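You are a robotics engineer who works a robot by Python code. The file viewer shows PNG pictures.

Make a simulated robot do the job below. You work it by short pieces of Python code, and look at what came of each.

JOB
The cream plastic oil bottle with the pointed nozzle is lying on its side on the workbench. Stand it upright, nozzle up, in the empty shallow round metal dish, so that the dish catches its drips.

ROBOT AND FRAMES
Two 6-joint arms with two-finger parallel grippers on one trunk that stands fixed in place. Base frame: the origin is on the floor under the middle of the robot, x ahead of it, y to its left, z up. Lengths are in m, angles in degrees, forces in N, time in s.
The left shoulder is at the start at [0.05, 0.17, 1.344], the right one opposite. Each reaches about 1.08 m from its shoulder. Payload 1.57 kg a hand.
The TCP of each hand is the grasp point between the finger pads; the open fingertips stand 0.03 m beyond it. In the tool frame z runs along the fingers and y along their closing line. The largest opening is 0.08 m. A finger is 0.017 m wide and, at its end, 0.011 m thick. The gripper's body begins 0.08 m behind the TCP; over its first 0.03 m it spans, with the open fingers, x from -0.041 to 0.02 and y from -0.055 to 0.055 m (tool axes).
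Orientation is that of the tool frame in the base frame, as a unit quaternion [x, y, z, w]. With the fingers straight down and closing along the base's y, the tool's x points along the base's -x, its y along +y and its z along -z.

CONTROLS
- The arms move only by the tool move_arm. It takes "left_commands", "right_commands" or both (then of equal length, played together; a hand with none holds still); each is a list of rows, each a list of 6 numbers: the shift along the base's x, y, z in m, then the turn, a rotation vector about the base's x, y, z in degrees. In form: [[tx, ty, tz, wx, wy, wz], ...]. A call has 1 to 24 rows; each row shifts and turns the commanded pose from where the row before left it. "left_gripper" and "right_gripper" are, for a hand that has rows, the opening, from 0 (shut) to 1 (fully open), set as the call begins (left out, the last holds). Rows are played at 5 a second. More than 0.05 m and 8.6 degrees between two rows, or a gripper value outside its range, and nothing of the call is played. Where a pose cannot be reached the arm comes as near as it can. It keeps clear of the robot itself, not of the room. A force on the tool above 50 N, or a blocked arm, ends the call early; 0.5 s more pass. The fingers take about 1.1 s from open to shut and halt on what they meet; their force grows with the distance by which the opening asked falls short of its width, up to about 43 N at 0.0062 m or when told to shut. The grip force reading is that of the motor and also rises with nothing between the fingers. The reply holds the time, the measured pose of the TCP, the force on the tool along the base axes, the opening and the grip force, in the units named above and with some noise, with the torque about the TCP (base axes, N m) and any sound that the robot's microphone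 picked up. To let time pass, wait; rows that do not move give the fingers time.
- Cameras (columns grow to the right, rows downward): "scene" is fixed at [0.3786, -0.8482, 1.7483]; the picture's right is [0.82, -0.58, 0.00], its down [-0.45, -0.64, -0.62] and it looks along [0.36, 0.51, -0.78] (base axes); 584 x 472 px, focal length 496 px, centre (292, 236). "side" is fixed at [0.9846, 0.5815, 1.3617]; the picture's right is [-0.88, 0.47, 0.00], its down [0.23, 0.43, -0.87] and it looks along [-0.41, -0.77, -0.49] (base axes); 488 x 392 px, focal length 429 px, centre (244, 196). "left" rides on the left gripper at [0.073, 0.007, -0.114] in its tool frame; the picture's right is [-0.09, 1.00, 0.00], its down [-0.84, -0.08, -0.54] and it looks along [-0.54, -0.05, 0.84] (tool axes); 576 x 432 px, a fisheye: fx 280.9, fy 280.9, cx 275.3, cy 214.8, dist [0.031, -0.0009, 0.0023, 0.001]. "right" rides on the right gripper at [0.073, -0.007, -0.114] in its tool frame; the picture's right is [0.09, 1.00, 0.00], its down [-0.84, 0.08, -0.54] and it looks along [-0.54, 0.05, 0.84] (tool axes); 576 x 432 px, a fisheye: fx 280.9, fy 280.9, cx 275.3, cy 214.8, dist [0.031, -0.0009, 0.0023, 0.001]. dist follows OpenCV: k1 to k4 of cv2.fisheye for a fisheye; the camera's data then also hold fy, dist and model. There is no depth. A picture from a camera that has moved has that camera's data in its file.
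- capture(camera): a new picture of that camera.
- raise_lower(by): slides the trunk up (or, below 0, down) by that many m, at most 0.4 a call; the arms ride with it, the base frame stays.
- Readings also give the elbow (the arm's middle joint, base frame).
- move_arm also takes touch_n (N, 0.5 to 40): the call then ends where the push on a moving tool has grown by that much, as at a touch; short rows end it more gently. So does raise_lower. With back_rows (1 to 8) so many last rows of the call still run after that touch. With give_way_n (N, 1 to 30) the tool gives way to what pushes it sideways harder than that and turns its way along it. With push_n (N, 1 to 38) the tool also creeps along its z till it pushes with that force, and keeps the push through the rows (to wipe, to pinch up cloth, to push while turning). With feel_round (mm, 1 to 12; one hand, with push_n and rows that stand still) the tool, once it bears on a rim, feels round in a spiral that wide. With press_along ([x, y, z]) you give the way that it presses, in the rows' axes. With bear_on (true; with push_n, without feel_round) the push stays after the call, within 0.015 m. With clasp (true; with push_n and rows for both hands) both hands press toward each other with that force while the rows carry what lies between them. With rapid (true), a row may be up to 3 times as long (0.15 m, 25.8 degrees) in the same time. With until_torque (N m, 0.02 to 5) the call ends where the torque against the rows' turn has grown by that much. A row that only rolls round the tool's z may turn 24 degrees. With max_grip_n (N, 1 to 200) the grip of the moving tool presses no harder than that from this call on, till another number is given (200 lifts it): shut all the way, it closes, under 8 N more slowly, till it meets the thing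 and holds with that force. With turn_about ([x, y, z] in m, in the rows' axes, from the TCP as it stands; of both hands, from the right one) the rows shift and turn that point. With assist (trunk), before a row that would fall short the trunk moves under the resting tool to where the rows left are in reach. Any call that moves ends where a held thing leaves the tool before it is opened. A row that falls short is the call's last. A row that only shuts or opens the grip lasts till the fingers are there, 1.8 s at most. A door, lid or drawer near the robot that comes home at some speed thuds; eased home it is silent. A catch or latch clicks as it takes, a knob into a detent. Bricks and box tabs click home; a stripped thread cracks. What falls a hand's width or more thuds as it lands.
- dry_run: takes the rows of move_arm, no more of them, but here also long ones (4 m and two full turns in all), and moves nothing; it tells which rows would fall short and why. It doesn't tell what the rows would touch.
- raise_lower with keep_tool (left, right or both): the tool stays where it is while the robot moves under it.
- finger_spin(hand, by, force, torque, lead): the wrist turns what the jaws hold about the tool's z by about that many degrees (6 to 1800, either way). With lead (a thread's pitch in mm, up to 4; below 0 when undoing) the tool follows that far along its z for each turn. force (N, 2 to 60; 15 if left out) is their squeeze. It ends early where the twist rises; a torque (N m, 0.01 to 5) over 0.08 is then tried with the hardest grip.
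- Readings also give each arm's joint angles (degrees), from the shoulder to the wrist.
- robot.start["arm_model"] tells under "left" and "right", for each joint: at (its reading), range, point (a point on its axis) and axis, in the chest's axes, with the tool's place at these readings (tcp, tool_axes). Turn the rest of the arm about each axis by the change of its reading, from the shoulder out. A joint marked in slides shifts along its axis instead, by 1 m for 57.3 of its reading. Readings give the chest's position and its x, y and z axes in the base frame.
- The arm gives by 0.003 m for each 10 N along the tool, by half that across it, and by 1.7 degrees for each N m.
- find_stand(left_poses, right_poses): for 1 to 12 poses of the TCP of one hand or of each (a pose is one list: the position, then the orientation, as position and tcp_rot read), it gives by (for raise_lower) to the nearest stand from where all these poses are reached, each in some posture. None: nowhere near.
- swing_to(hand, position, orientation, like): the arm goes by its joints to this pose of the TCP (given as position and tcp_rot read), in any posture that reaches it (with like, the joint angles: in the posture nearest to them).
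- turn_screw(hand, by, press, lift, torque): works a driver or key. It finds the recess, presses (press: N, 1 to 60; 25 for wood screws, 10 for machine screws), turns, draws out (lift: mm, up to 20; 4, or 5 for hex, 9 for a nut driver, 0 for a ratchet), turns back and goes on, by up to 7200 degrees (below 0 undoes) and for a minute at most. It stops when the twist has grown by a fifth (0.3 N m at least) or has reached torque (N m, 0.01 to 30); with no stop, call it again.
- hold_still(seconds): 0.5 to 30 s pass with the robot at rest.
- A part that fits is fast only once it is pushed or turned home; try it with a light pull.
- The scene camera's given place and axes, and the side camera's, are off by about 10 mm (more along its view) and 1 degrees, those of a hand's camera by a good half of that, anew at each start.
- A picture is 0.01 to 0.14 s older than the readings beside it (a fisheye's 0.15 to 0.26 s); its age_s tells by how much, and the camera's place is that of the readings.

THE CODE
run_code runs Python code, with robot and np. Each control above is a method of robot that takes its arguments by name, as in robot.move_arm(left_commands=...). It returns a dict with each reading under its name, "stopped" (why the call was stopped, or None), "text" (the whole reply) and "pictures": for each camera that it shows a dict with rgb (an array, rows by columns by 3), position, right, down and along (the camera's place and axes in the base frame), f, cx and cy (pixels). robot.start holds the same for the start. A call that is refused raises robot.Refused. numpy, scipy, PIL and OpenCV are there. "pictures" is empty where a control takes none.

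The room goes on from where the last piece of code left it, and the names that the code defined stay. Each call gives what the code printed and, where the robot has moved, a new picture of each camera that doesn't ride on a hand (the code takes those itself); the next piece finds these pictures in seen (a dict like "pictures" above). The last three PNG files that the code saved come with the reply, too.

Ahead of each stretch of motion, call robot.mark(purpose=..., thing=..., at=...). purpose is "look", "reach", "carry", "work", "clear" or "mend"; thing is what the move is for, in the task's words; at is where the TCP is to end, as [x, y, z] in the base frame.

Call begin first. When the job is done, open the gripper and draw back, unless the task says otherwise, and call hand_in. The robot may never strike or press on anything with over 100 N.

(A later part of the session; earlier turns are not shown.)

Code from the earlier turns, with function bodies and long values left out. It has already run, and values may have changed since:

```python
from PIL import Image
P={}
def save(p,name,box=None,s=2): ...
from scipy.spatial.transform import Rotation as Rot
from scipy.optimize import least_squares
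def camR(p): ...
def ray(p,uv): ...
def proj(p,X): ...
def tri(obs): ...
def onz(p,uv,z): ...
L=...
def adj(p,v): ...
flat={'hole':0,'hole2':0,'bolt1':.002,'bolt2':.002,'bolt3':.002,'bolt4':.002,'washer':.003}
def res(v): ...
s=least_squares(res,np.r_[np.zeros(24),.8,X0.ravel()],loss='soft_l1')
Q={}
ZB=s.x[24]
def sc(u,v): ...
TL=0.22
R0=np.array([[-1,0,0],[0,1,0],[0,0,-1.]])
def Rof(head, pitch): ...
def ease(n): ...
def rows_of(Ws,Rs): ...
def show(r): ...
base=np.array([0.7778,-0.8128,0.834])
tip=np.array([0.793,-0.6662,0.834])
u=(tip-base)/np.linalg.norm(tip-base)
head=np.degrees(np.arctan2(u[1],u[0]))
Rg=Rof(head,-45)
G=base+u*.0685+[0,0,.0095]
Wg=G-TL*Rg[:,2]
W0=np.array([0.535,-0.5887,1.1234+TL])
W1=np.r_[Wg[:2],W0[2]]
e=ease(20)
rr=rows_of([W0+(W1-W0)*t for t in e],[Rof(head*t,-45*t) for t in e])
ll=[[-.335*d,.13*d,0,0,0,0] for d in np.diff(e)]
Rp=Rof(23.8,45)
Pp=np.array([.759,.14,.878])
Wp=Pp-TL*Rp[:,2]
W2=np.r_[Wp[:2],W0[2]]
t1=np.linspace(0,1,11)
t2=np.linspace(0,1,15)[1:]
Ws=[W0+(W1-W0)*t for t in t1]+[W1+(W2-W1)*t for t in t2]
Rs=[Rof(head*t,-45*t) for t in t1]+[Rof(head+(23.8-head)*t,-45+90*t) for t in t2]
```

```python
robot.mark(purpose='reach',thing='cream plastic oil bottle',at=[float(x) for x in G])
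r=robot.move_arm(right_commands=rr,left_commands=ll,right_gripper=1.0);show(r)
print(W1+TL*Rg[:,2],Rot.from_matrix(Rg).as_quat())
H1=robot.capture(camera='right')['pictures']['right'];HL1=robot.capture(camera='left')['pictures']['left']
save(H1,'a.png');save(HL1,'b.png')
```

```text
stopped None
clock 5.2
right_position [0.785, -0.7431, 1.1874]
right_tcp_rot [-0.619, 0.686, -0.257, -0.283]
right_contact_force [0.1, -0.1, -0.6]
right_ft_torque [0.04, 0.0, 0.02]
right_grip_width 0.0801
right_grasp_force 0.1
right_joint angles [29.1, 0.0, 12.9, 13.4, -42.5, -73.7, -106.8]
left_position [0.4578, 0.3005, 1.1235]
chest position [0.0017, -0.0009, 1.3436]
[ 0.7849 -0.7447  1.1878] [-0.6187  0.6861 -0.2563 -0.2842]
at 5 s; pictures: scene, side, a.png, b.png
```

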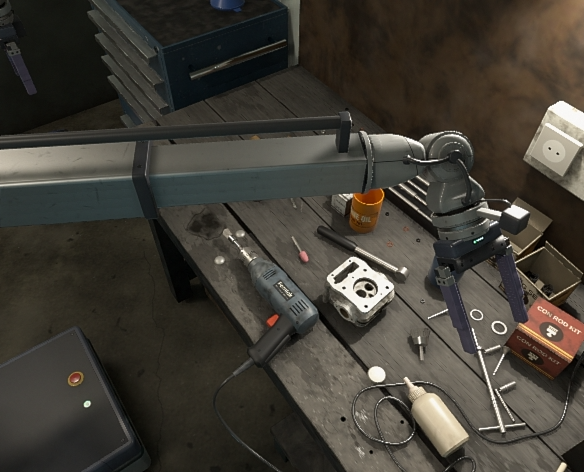

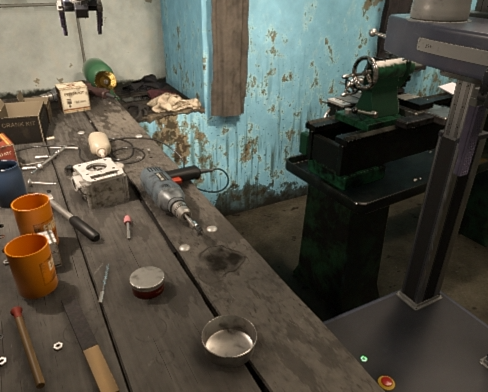

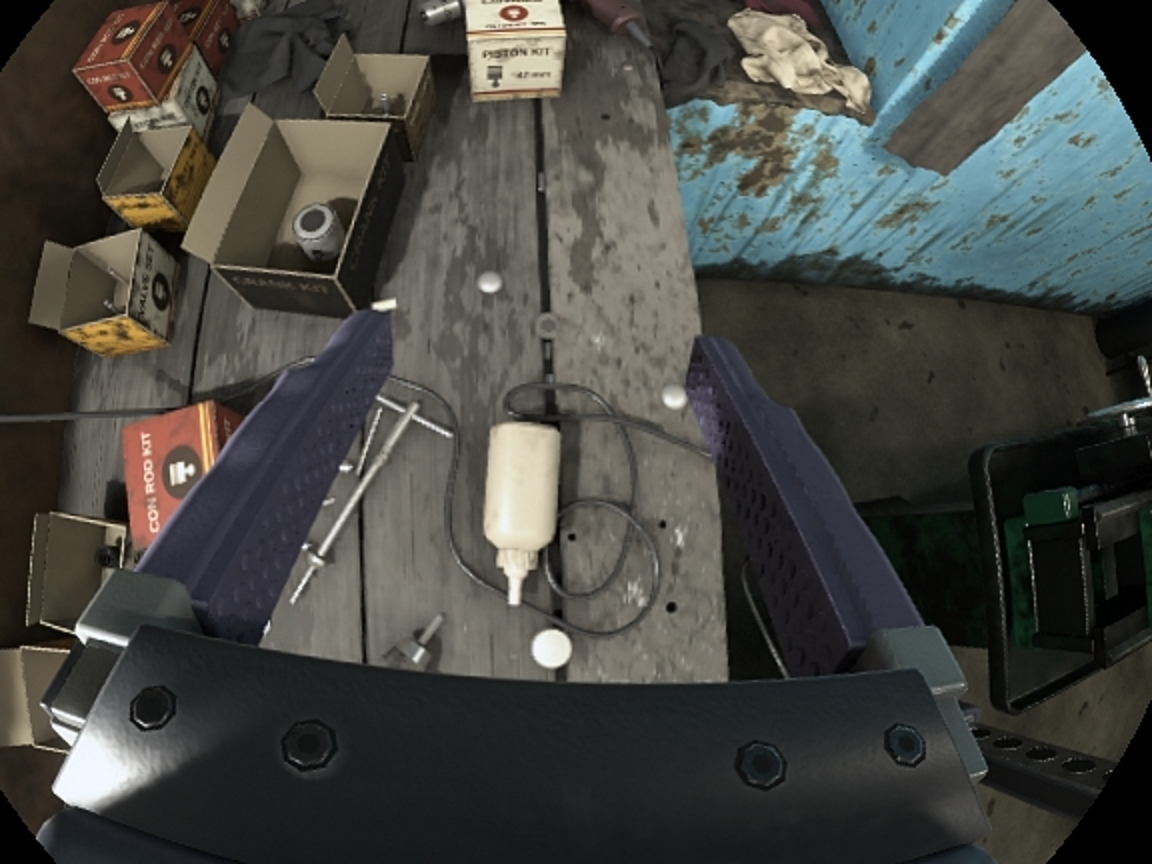

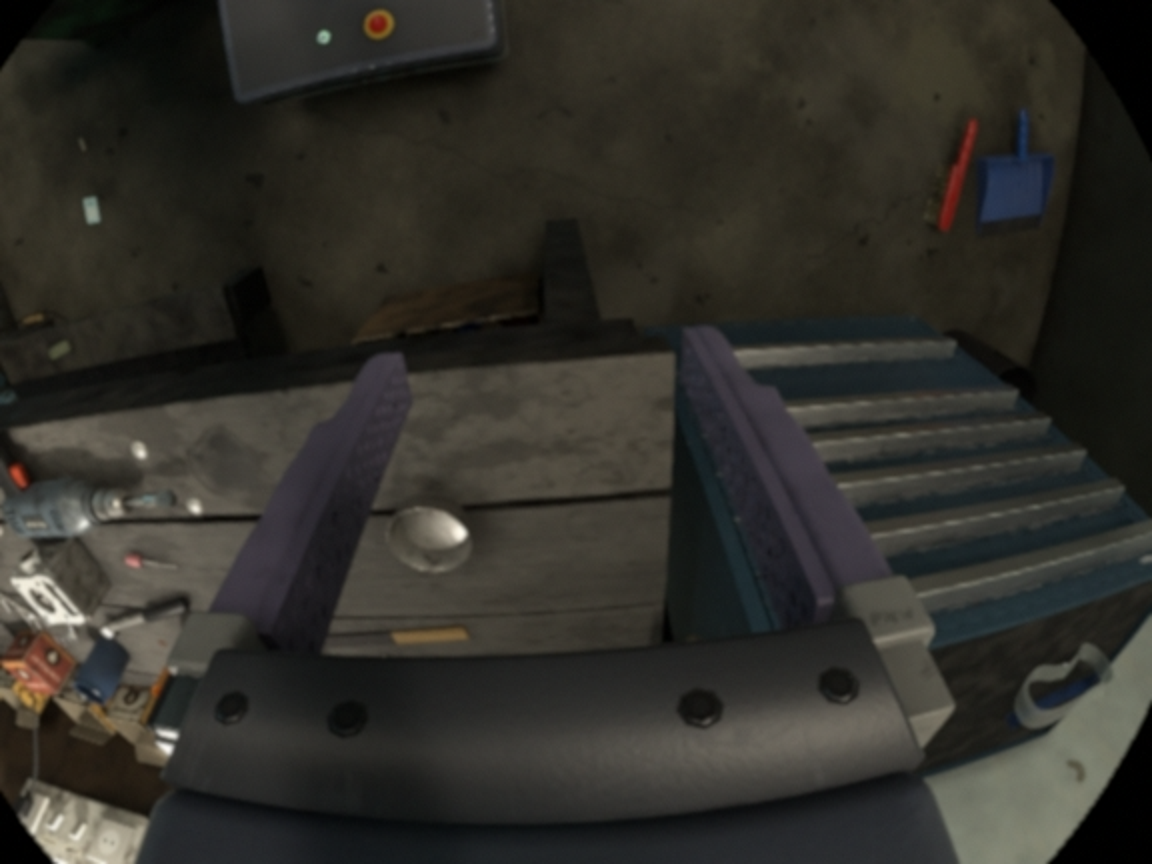

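```python
r=robot.raise_lower(by=-0.265);show(r)
c=robot.capture(camera='right');H2=c['pictures']['right'];print({k:v for k,v in c.items() if k not in('pictures','text')})
print({k:v for k,v in H2.items() if k!='rgb'})
save(H2,'a.png');save(H1,'b.png',(220,130,360,340),5)
```

```text
stopped None
clock 8.7
right_position [0.7856, -0.7435, 0.924]
right_tcp_rot [-0.618, 0.686, -0.257, -0.284]
right_contact_force [0.8, -0.3, 0.9]
right_ft_torque [0.01, -0.01, -0.03]
right_grip_width 0.0801
right_grasp_force 0.1
right_joint angles [29.1, 0.0, 12.9, 13.4, -42.7, -73.7, -106.8]
left_position [0.4575, 0.3001, 0.8588]
chest position [0.0005, -0.0005, 1.0791]
{'stopped': None, 'taken': ''}
{'position': array([ 0.795 , -0.7125,  1.0551]), 'right': array([-0.9974,  0.0365,  0.0625]), 'down': array([ 0.0225,  0.9772, -0.211 ]), 'along': array([-0.0687, -0.2091, -0.9755]), 'f': 280.9, 'cx': 275.3, 'cy': 214.8, 'fy': 280.9, 'dist': array([ 0.031 , -0.0009,  0.0023,  0.001 ]), 'model': 'fisheye', 'age_s': 0.191}
at 9 s; pictures: scene, side, a.png, b.png
```

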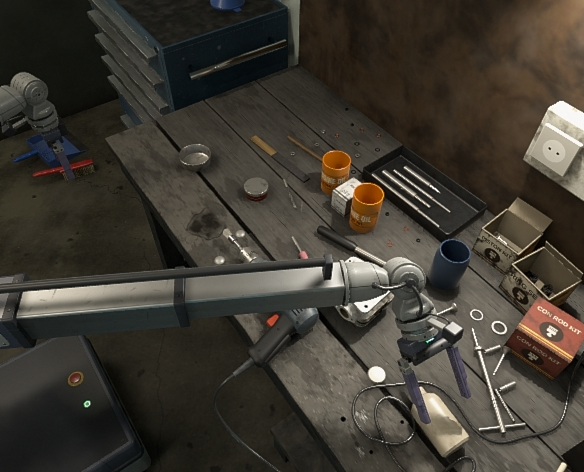

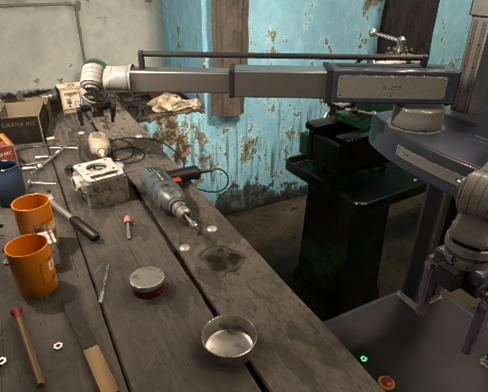

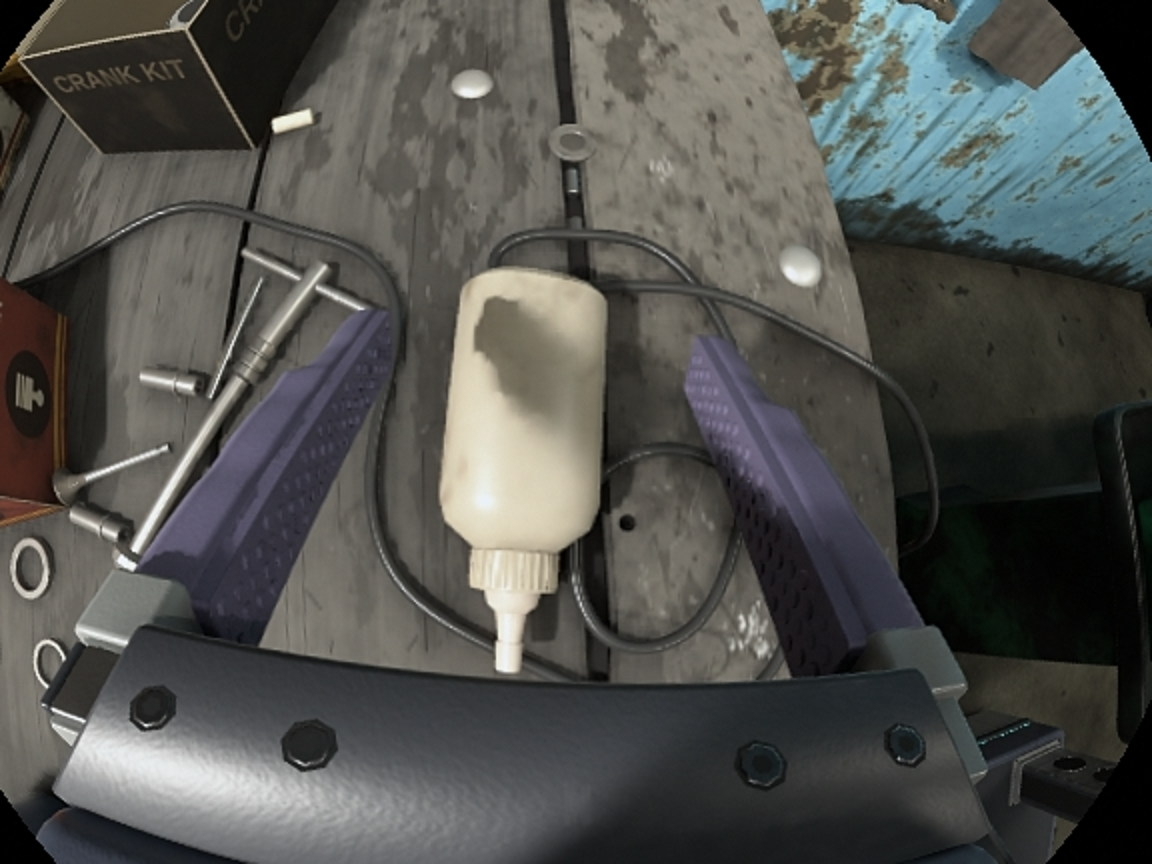

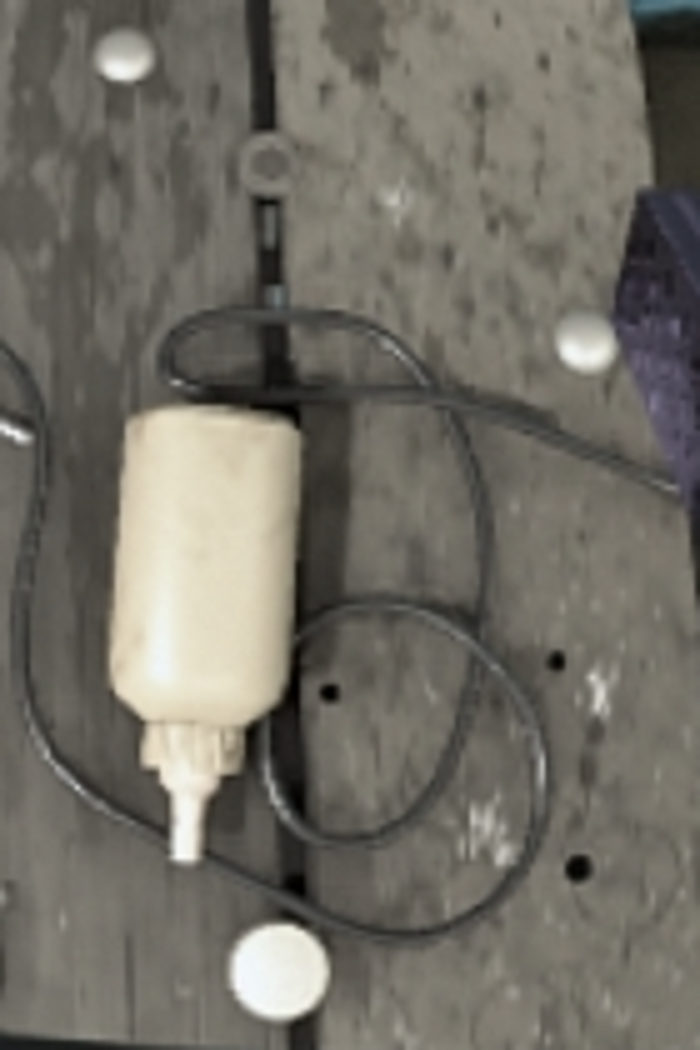

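```python
PIC={'scene':P['scene'],'side':P['side'],'left':P['left'],'right':P['right'],'H1':H1,'H2':H2,'HL1':HL1}
OWN={'scene':0,'side':1,'left':2,'right':3,'H1':3,'H2':3,'HL1':2}
h1=lambda a,b:(220+a/5,130+b/5)
h=lambda a,b:(a/2,b/2)
L['tip'].update(H1=h1(186,860),H2=h(508,669))
L['hole'].update(H1=h1(330,692),H2=h(627,522))
L['hole2'].update(H1=h1(578,868));L['disc'].update(H1=h1(279,972))
L['bolt3'].update(H1=h1(587,341),H2=h(801,266));L['bolt4'].update(H1=h1(124,55),H2=h(472,84))
L['ring']={'H1':h1(268,163),'H2':h(571,143),'right':h(199,410)};flat['ring']=.002
L['ring2']={'H2':h(30,568),'right':h(428,628),'scene':h(998,655)};flat['ring2']=.002
L['dish'].update(HL1=h(429,538));L['bolt1'].update(HL1=h(139,450));L['bolt2'].update(HL1=h(194,506));L['pink'].update(HL1=h(134,561))
def adj2(p,v):
    q=dict(p);C=camR(p);R=C@Rot.from_rotvec(v[3:]).as_matrix()
    q['position']=p['position']+C@v[:3];q['right'],q['down'],q['along']=R.T
    return q
def toolcam(side):
    p=dict(P[side]);R=Rot.from_quat(robot.start[side+'_tcp_rot']).as_matrix()
    sg=1 if side=='right' else -1
    p['position']=np.array([.073,-.0068*sg,-.114])
    a=np.array([-.5396,.0495*sg,.8404]);rt=np.array([.0915*sg,.9958,0]);p['along']=a;p['right']=rt;p['down']=np.cross(a,rt)
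    return p
TC={3:toolcam('right'),2:toolcam('left')}
for sd,i in(('right',3),('left',2)):
    print(sd,[proj(TC[i],[x,y,.03])*2 for x in(.006,-.006) for y in(-.04,.04)])
print((H2['position']-np.array(r['right_position']))@Rot.from_quat(r['right_tcp_rot']).as_matrix())
save(H2,'a.png',(160,120,400,220),5)
```

```text
right [array([412.665 , 343.3139]), array([689.9714, 366.3855]), array([413.7505, 380.4443]), array([681.6074, 401.9319])]
left [array([411.2286, 366.3855]), array([688.535 , 343.3139]), array([419.5926, 401.9319]), array([687.4495, 380.4443])]
[ 0.0703 -0.0064 -0.1151]
at 9 s; pictures: a.png
```

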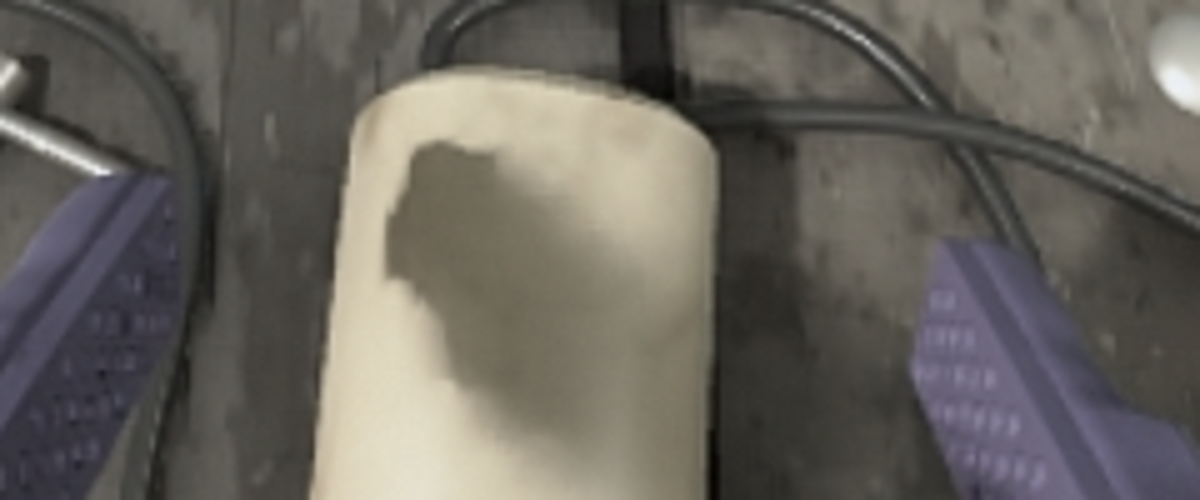

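```python
FING=[(3,[.0085,.04,.03],(348.4,167.6)),(3,[-.0085,.04,.03],(342.4,195)),(3,[.0085,-.04,.03],(195.4,156)),(3,[-.0085,-.04,.03],(196,184)),
      (2,[.0085,-.04,.03],h(402,353)),(2,[.0085,.04,.03],h(683,328))]
SYM=[(3,h(153,707),h(905,744)),(3,h(309,744),h(761,765)),(2,h(231,708),h(838,685)),(2,h(347,718),h(700,707))]
def BA(L,PIC,OWN,verbose=True):
    names=list(L);pn=[k for k in PIC if OWN[k]>=2]
    X0=np.array([tri([(PIC[c],np.array(uv)) for c,uv in L[k].items()])[0] for k in names])
    n0=24+1+6+3*len(pn)
    def build(v):
        Q={k:adj2(PIC[k],v[6*OWN[k]:6*OWN[k]+6]) for k in PIC}
        for j,k in enumerate(pn): Q[k]['position']=Q[k]['position']+v[31+3*j:34+3*j]
        return Q,{i:adj2(TC[i],v[6*i:6*i+6]) for i in(2,3)}
    def res(v):
        out=[];Q,T=build(v)
        for i in range(4):
            w=v[6*i:6*i+6];s=1 if i<2 else .55
            out+=list(w[:3]/(np.array([.008,.008,.014])*s))+list(w[3:]/np.radians(.7*s))
        out+=list(v[31:n0]/.001)
        for i,x,uv in FING: out+=list((proj(T[i],x)-uv)/1.5)
        for j,(i,a,b) in enumerate(SYM):
            x=v[25+3*(j%2):28+3*(j%2)]
            out+=list((proj(T[i],x*[1,-1,1])-a)/1.)+list((proj(T[i],x)-b)/1.)
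        for k,x in zip(names,v[n0:].reshape(-1,3)):
            for c,uv in L[k].items(): out+=list((proj(Q[c],x)-uv)/.5)
            if k in flat: out.append((x[2]-v[24]-flat[k])/.0015)
        return np.array(out)
    s=least_squares(res,np.r_[np.zeros(24),.805,.02,.04,-.085,.02,.025,-.09,np.zeros(3*len(pn)),X0.ravel()],loss='soft_l1',x_scale=.01)
    Q,T=build(s.x);X=dict(zip(names,s.x[n0:].reshape(-1,3)))
    if verbose:
        print(s.cost,s.x[24],s.x[25:n0])
        for i in range(4): print(s.x[6*i:6*i+3],np.degrees(s.x[6*i+3:6*i+6]))
        for k,x in X.items(): print(k,x,max(np.abs(proj(Q[c],x)-uv).max() for c,uv in L[k].items()).round(1))
        print([np.round(proj(T[i],x)-uv,1) for i,x,uv in FING])
    return s.x,Q,T,X
V,Q,T,X=BA(L,PIC,OWN)
ZB=V[24];zc=X['tip'][2]
for nm,a,b in [('base',(461,292),(607,303)),('mid',(450,400),(604,410)),('sh',(441,505),(599,515)),('cap',(471,570),(558,576))]:
    A=onz(Q['H2'],h(*a),zc);B=onz(Q['H2'],h(*b),zc);print(nm,(A+B)/2,np.linalg.norm(A-B))
for nm,a,b in [('base',(502,772),(712,608)),('sh',(252,425),(462,285))]:
    A=onz(Q['scene'],sc(*a),zc);B=onz(Q['scene'],sc(*b),zc);print(nm,(A+B)/2,np.linalg.norm(A-B))
print('cable',[onz(Q['H2'],h(*uv),ZB+.004) for uv in [(605,472),(630,455),(670,449),(378,430),(400,330)]])
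```

```text
16.042493936285833 0.7975029907552518 [ 0.018   0.0341 -0.0861  0.018   0.0187 -0.0861 -0.0009 -0.     -0.0005
 -0.0005 -0.0001 -0.      0.      0.0007 -0.0004  0.0007 -0.0006  0.0006
  0.0006  0.      0.0005]
[-0.0005  0.0012 -0.0142] [ 0.6249  0.7152 -0.3213]
[ 0.002   0.0101 -0.004 ] [ 0.6182 -0.0018 -0.7625]
[0.0015 0.0016 0.0009] [-0.0265  0.1735  0.0548]
[0.0029 0.0047 0.0141] [ 0.1528 -0.2569  0.2311]
dish [0.7723 0.1482 0.8265] 0.6
tip [ 0.7976 -0.666   0.8255] 0.6
tin [ 0.8464 -0.0513  0.826 ] 0.6
pink [ 0.8208 -0.3012  0.8098] 0.3
disc [ 0.7665 -0.6224  0.8045] 0.2
hole [ 0.7441 -0.7219  0.7983] 0.2
hole2 [ 0.6551 -0.652   0.798 ] 0.2
bolt1 [ 0.6535 -0.1881  0.7986] 0.2
bolt2 [ 0.7374 -0.1466  0.7995] 0.3
bolt3 [ 0.6378 -0.8501  0.799 ] 0.3
bolt4 [ 0.814  -0.9736  0.7989] 0.2
washer [1.0177 0.0188 0.8018] 0.5
ring [ 0.7583 -0.9249  0.7987] 0.2
ring2 [ 1.0588 -0.6956  0.7999] 0.6
[array([-0.4, -0. ]), array([-0.7,  0.6]), array([ 0.2, -0.4]), array([1. , 0.6]), array([-0.1, -0.1]), array([-0.4,  0.3])]
base [ 0.7824 -0.8157  0.8255] 0.06209612750159241
mid [ 0.7867 -0.7685  0.8255] 0.06159488675911717
sh [ 0.7907 -0.7268  0.8255] 0.06099702639495995
cap [ 0.7936 -0.7029  0.8255] 0.03309982907767696
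base [ 0.7834 -0.8141  0.8255] 0.0658982593568233
sh [ 0.7922 -0.7264  0.8255] 0.06559281851234895
cable [array([ 0.7532, -0.7439,  0.8015]), array([ 0.7416, -0.7511,  0.8015]), array([ 0.7232, -0.7531,  0.8015]), array([ 0.8525, -0.7653,  0.8015]), array([ 0.844 , -0.8124,  0.8015])]
at 9 s; pictures: none, as the robot has not moved
```

```python
from PIL import ImageDraw
def overlay(rgb,cam,lines,box,s,name=None):
    im=Image.fromarray(np.asarray(rgb).astype(np.uint8)).crop(box);im=im.resize((im.width*s,im.height*s),Image.BICUBIC);d=ImageDraw.Draw(im)
    for ln in lines:
        uv=(proj(cam,np.array(ln))-box[:2])*s
        d.line([tuple(x) for x in uv],fill=(0,255,0),width=1)
    if name: im.save(name)
    return im
def fingers(r,side,w=.04):
    p=np.array(r[side+'_position']);R=Rot.from_quat(r[side+'_tcp_rot']).as_matrix();out=[]
    for sg in(1,-1):
        out.append([p+R@[x,sg*y,.03] for x,y in[(.0085,w),(.0085,w+.011),(-.0085,w+.011),(-.0085,w),(.0085,w)]])
    return out
S2=robot.capture(camera='scene')['pictures']['scene'];r2=r
overlay(S2['rgb'],Q['scene'],fingers(r,'right'),(395,350,485,440),10,'a.png')
overlay(P['side']['rgb'],Q['side'],fingers(robot.start,'left'),(180,150,260,230),10,'b.png')
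overlay(P['scene']['rgb'],Q['scene'],fingers(robot.start,'left'),(150,20,220,90),10,'c.png');
```

```text
at 9 s; pictures: a.png, b.png, c.png
```

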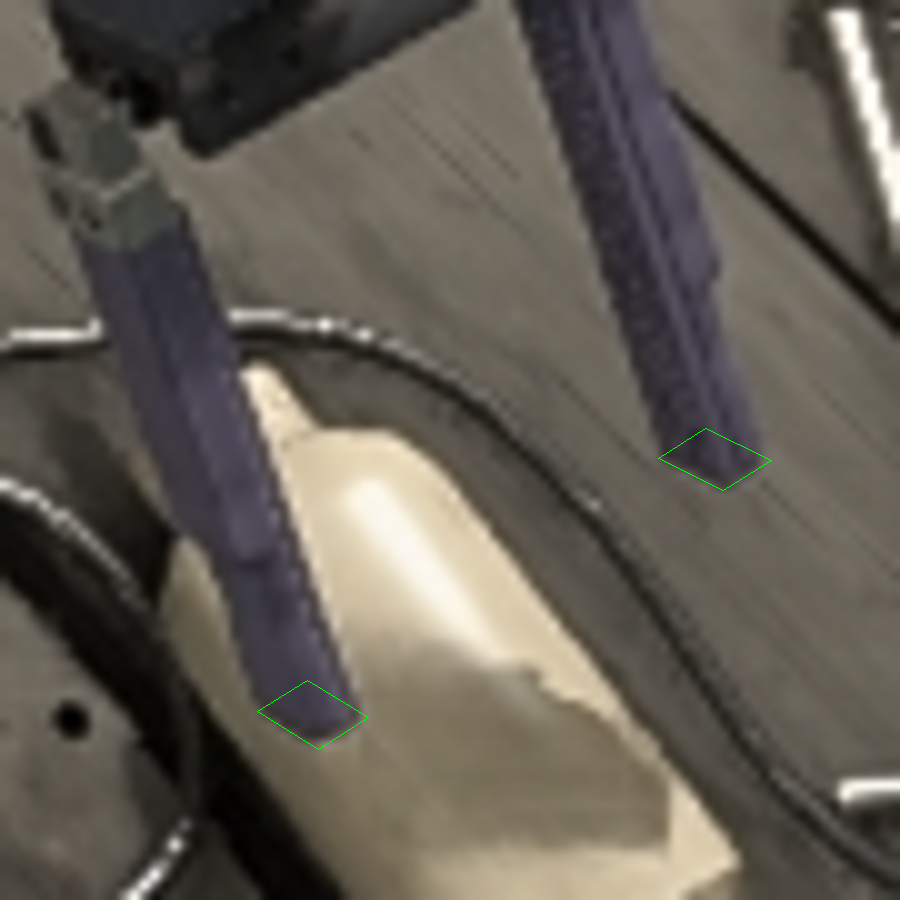

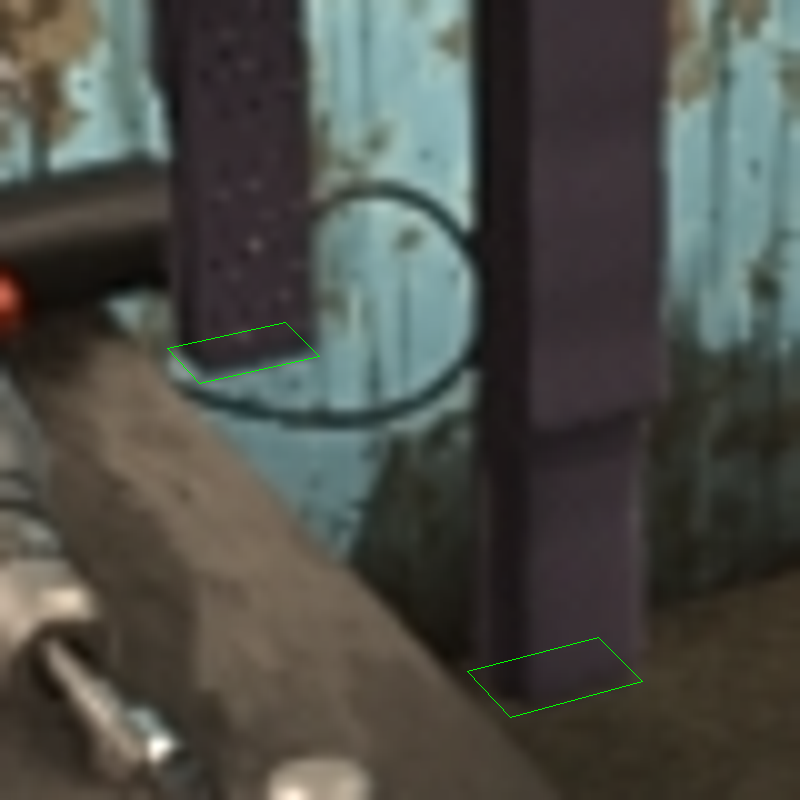

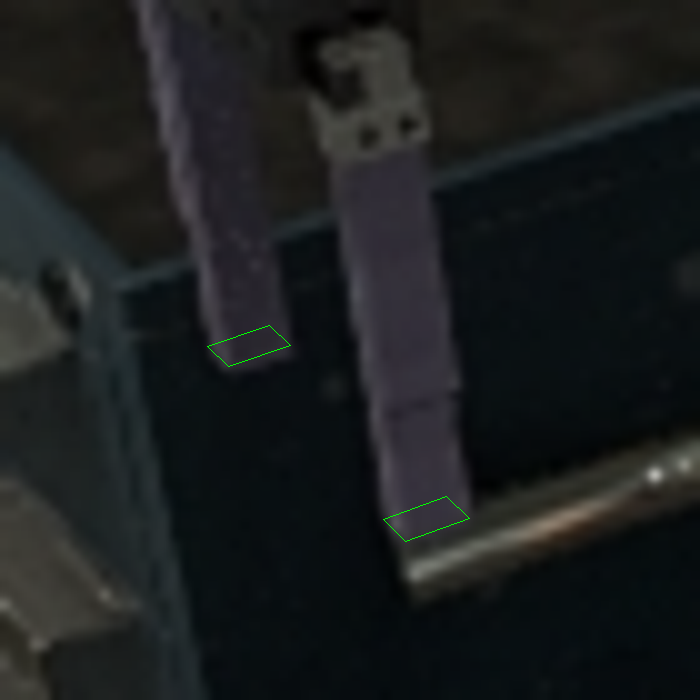

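```python
G=np.array([.7896,-.7463,.8375])
robot.mark(purpose='reach',thing='cream plastic oil bottle',at=G.tolist())
r=robot.move_arm(right_commands=[[.0043,-.003,0,0,0,0]]);W1=W1+[.0043,-.003,0]
r=robot.raise_lower(by=-0.086,touch_n=6);show(r)
H3=robot.capture(camera='right')['pictures']['right'];r3=r
save(H3,'a.png')
```

```text
stopped None
clock 15.5
right_position [0.7876, -0.7466, 0.8365]
right_tcp_rot [-0.618, 0.686, -0.257, -0.284]
right_contact_force [0.6, 0.7, -0.4]
right_ft_torque [0.0, -0.03, 0.0]
right_grip_width 0.0801
right_grasp_force 0.1
right_joint angles [29.2, 0.0, 13.0, 13.5, -42.5, -73.7, -106.8]
left_position [0.4584, 0.2996, 0.7731]
chest position [0.0002, -0.0015, 0.9936]
at 16 s; pictures: scene, side, a.png
```

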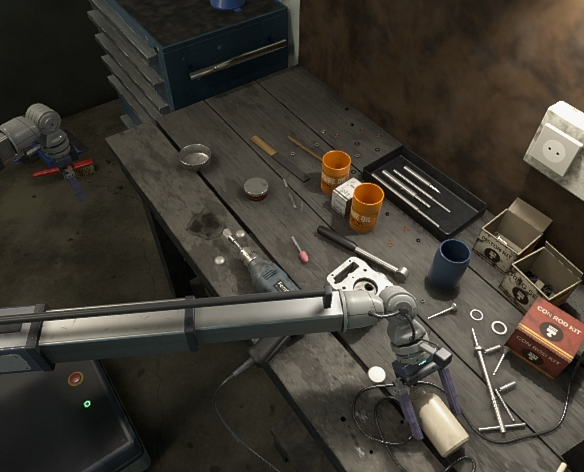

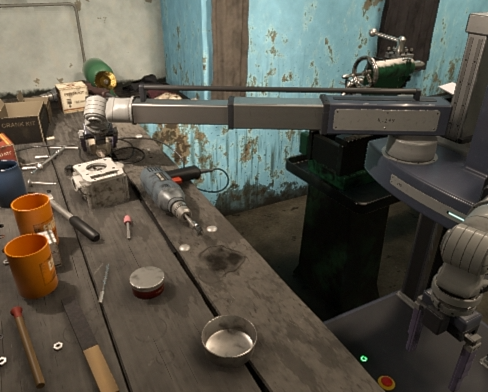

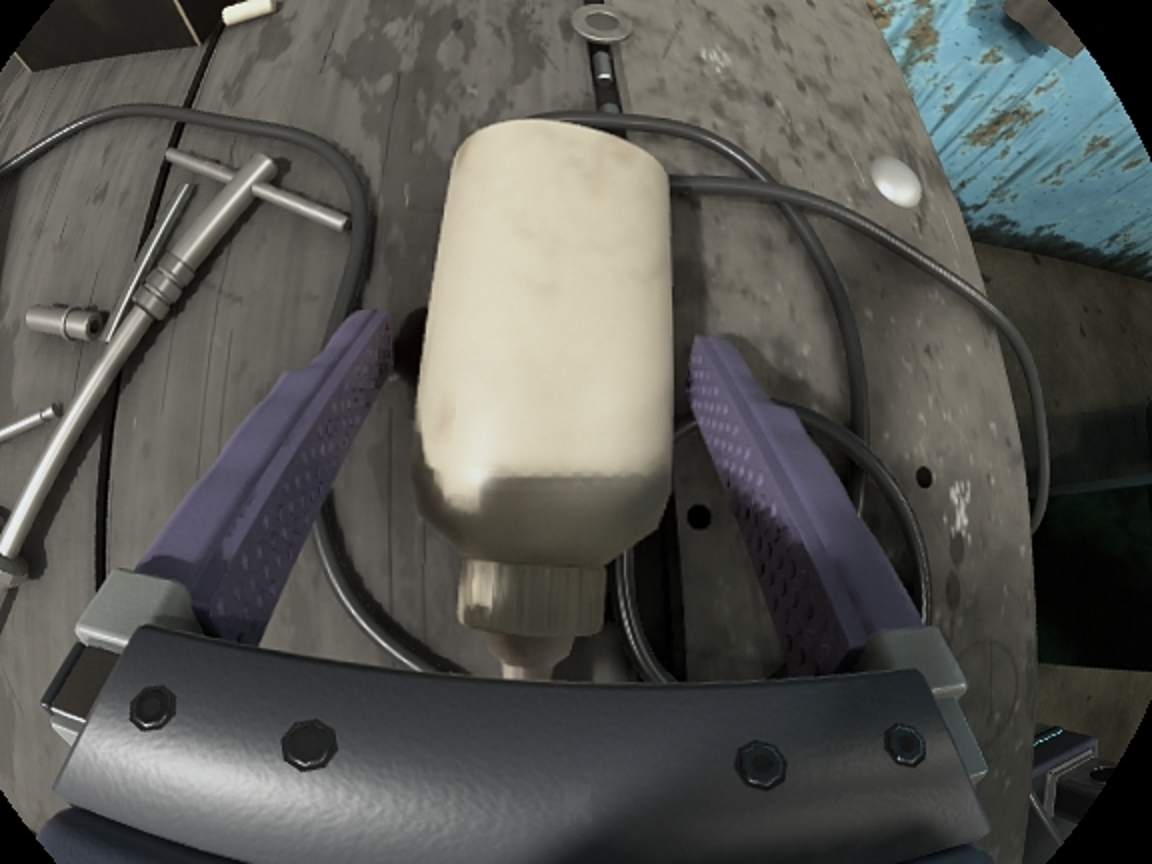

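```python
r=robot.move_arm(right_commands=[[0]*6],right_gripper=0.0,max_grip_n=16);show(r);print(r['text'][-300:])
H4=robot.capture(camera='right')['pictures']['right'];r4=r
save(H4,'a.png')
```

```text
stopped None
clock 18.8
right_position [0.7901, -0.7459, 0.8367]
right_tcp_rot [-0.619, 0.686, -0.255, -0.285]
right_contact_force [0.6, 0.3, 0.1]
right_ft_torque [-0.03, -0.01, -0.01]
right_grip_width 0.0514
right_grasp_force 11.4
right_joint angles [29.1, 0.0, 13.1, 13.6, -42.6, -73.8, -106.9]
left_position [0.4584, 0.2996, 0.773]
chest position [0.0002, -0.0014, 0.9936]
3.1, 13.6, -42.6, -73.8, -106.9]
right_elbow: [0.7162, -0.5423, 0.997]
right joints allow a turn about the tool's z of: [280.0, -60.0]
trunk travel left (down, up): [-0.498, 0.472]
chest position: [0.0002, -0.0014, 0.9936]
chest axes: [[1.0, 0.0, -0.0005], [0.0, 1.0, 0.0004], [0.0005, -0.0004, 1.0]]
at 19 s; pictures: scene, side, a.png
```

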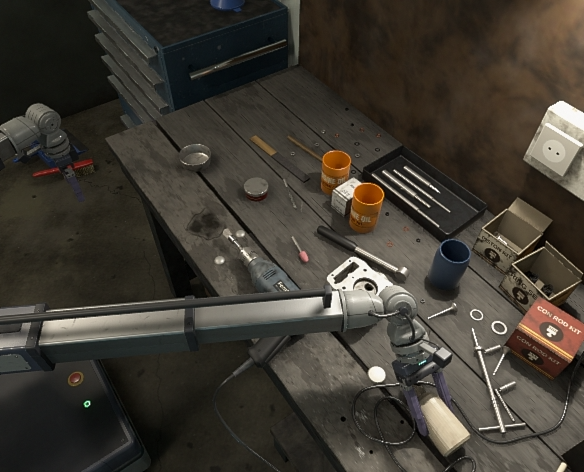

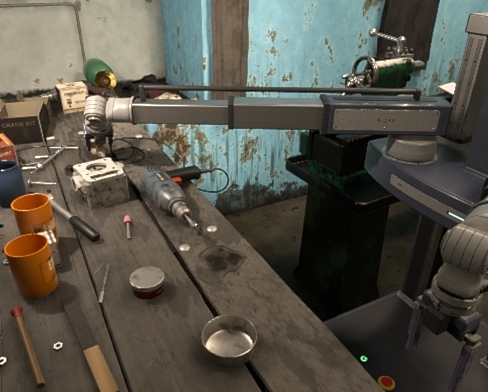

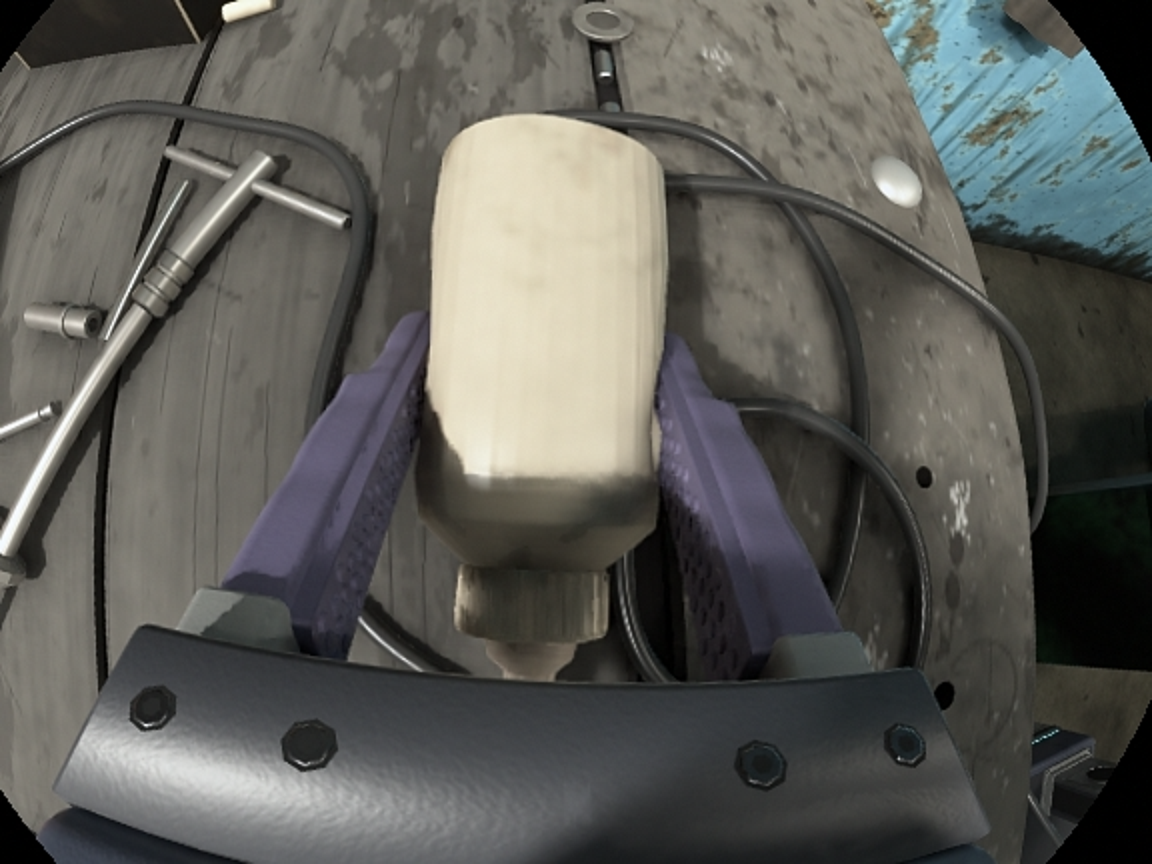

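```python
S4=robot.capture(camera='scene')['pictures']['scene'];H5=robot.capture(camera='right')['pictures']['right']
def pair(ps,box,s,name):
    ims=[Image.fromarray(np.asarray(p['rgb']).astype(np.uint8)).crop(box) for p in ps]
    ims=[i.resize((int(i.width*s),int(i.height*s)),Image.BICUBIC) for i in ims]
    Image.fromarray(np.hstack([np.array(i) for i in ims])).save(name)
pair([P['scene'],S4],(380,360,485,470),7,'a.png')
pair([H3,H4,H5],(185,45,365,350),3,'b.png')
```

```text
at 19 s; pictures: a.png, b.png
```

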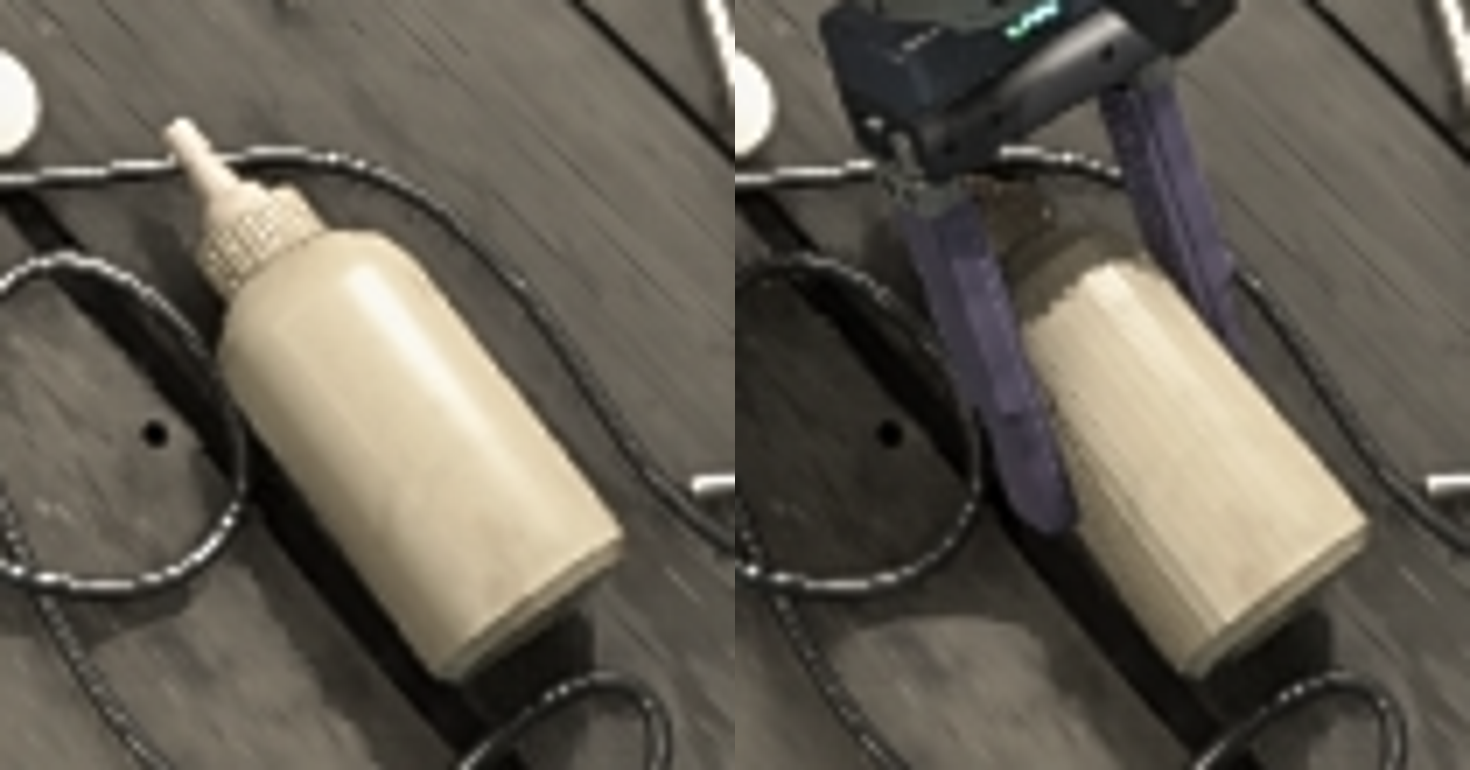

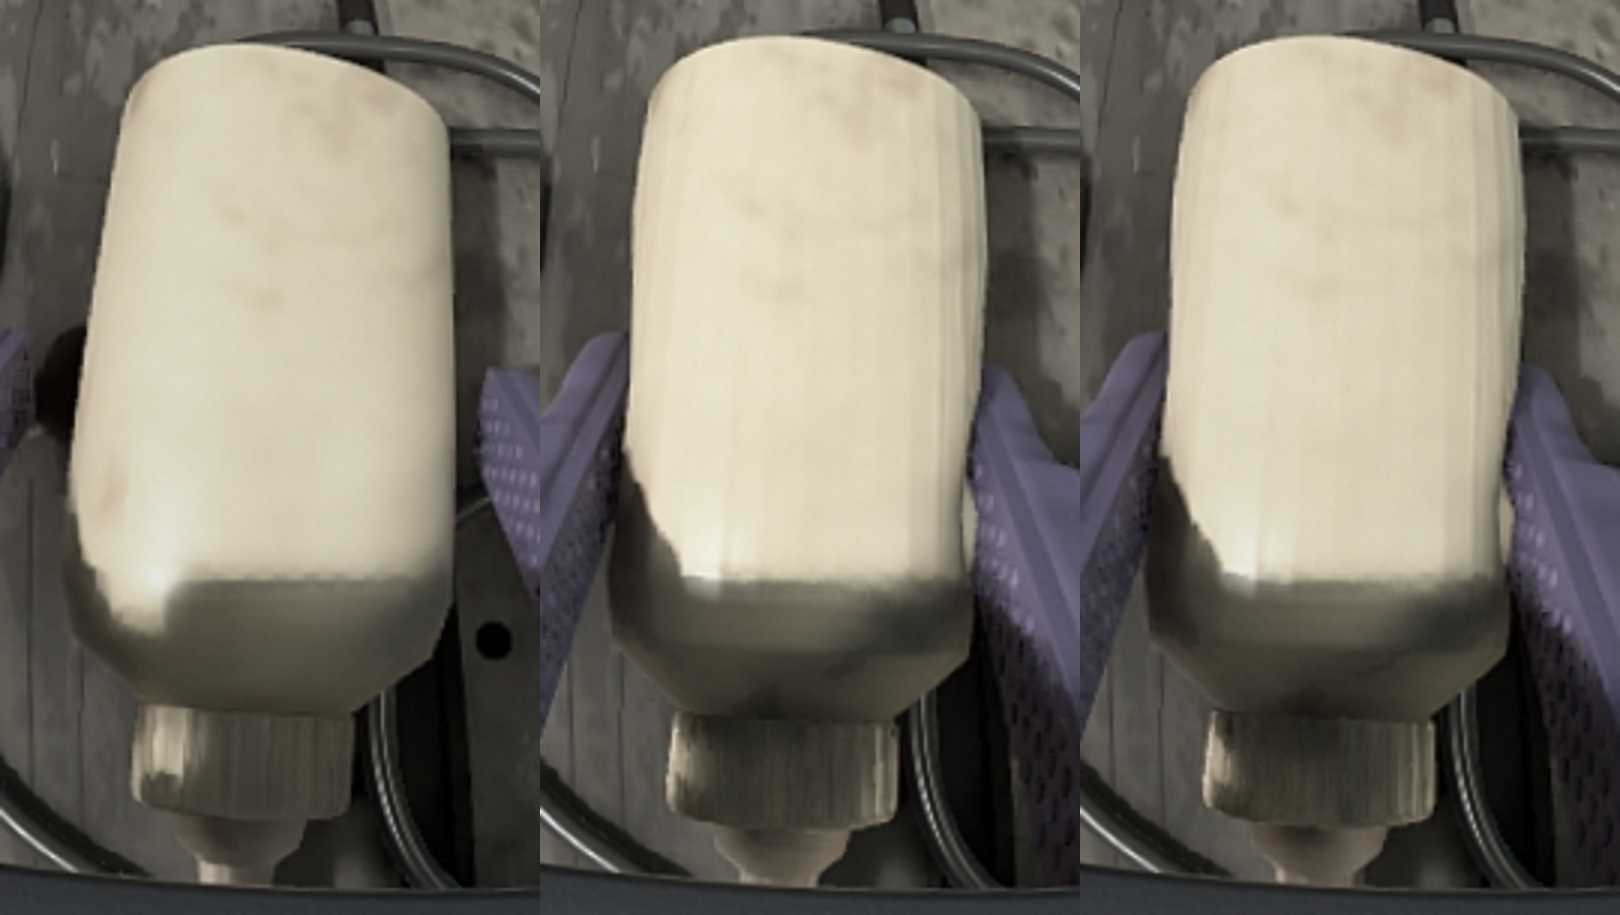

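```python
r=robot.move_arm(right_commands=[[0]*6],right_gripper=0.0,max_grip_n=8);show(r)
H5=robot.capture(camera='right')['pictures']['right'];r5=r
pair([H3,H4,H5],(185,45,365,350),3,'b.png')
```

```text
stopped None
clock 19.5
right_position [0.7901, -0.7459, 0.8365]
right_tcp_rot [-0.62, 0.686, -0.255, -0.283]
right_contact_force [-0.5, -0.3, 1.2]
right_ft_torque [-0.05, 0.01, 0.02]
right_grip_width 0.0515
right_grasp_force 10.1
right_joint angles [29.1, 0.0, 13.1, 13.6, -42.5, -73.8, -107.0]
left_position [0.4583, 0.2997, 0.7731]
chest position [0.0001, -0.0014, 0.9936]
at 20 s; pictures: scene, side, b.png
```

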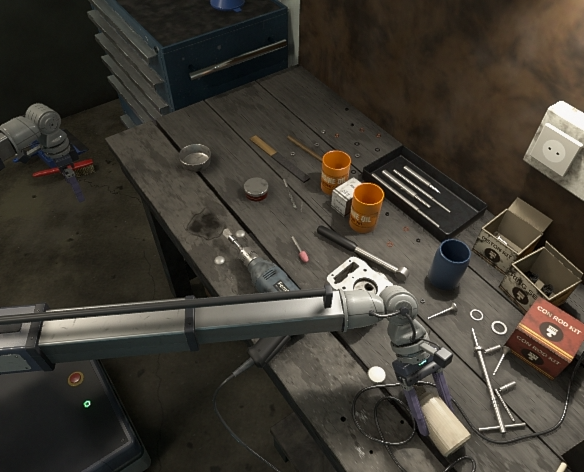

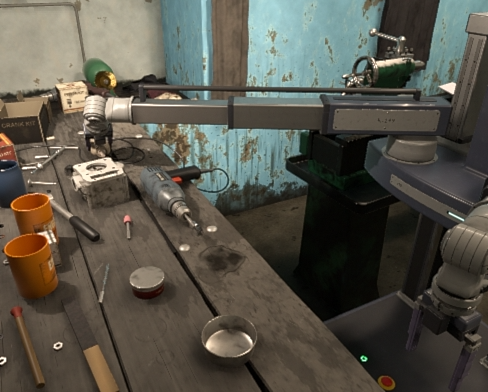

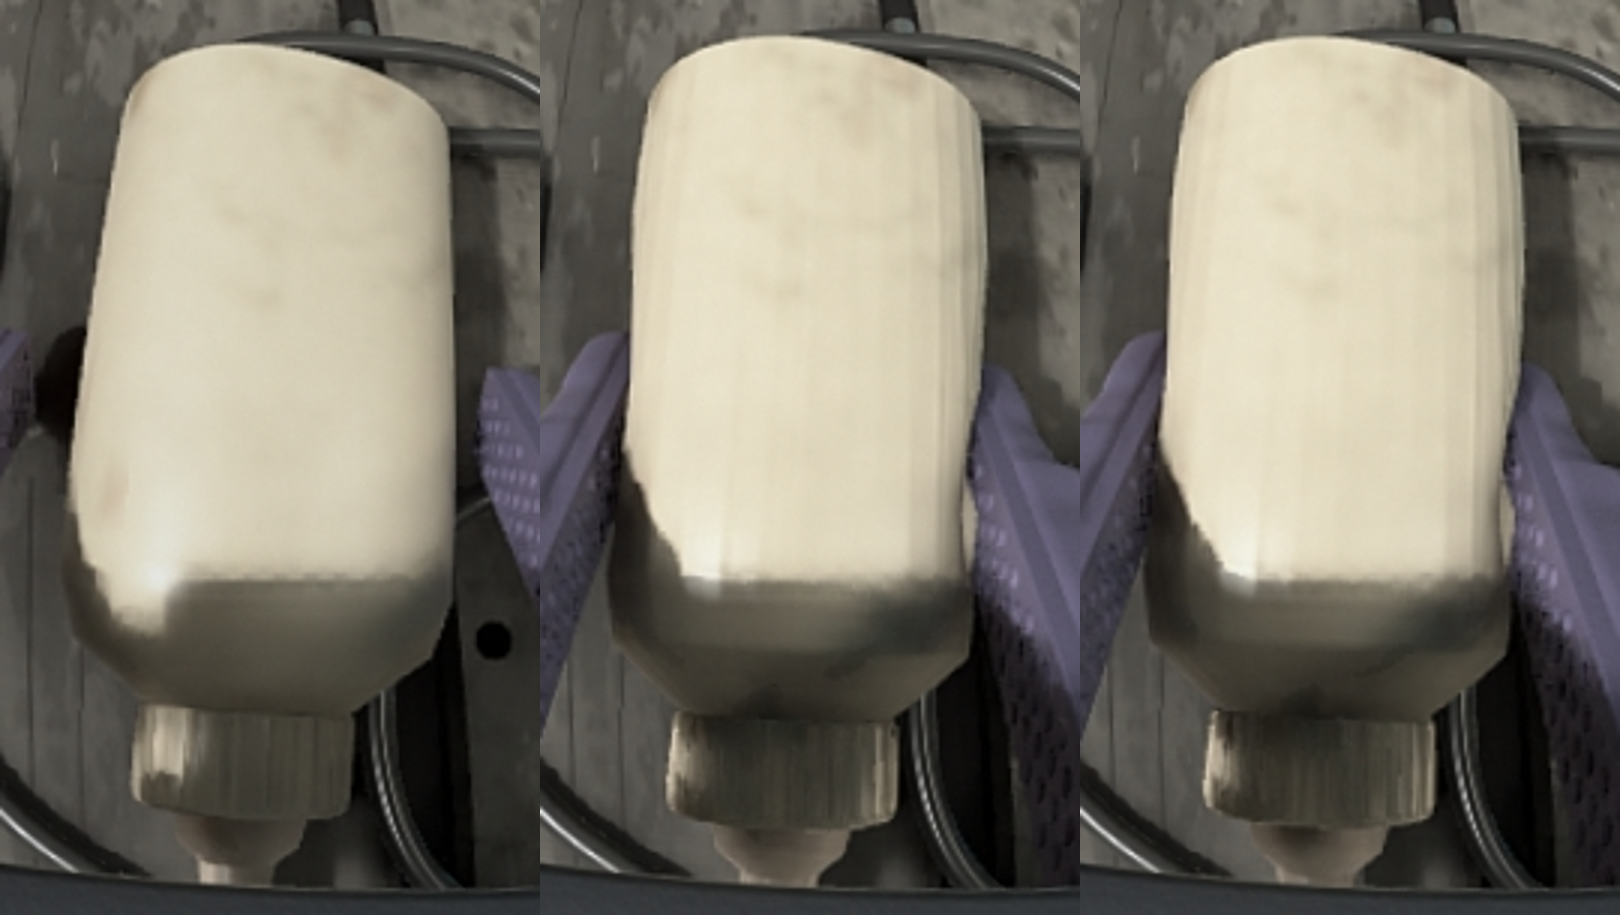

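```python
robot.mark(purpose='carry',thing='cream plastic oil bottle',at=[.763,.144,.870])
r=robot.raise_lower(by=0.22);show(r);r6=r
H6=robot.capture(camera='right')['pictures']['right'];S6=robot.capture(camera='scene')['pictures']['scene']
save(H6,'a.png');pair([P['scene'],S6],(370,310,540,470),4.5,'b.png')
```

```text
stopped None
clock 22.7
right_position [0.79, -0.7474, 1.0565]
right_tcp_rot [-0.619, 0.686, -0.256, -0.285]
right_contact_force [0.6, 0.6, -1.3]
right_ft_torque [0.02, -0.02, 0.03]
right_grip_width 0.0511
right_grasp_force 10.3
right_joint angles [29.1, 0.0, 13.0, 13.5, -42.7, -73.7, -106.9]
left_position [0.4582, 0.2998, 0.9919]
chest position [0.001, -0.0008, 1.2134]
at 23 s; pictures: scene, side, a.png, b.png
```

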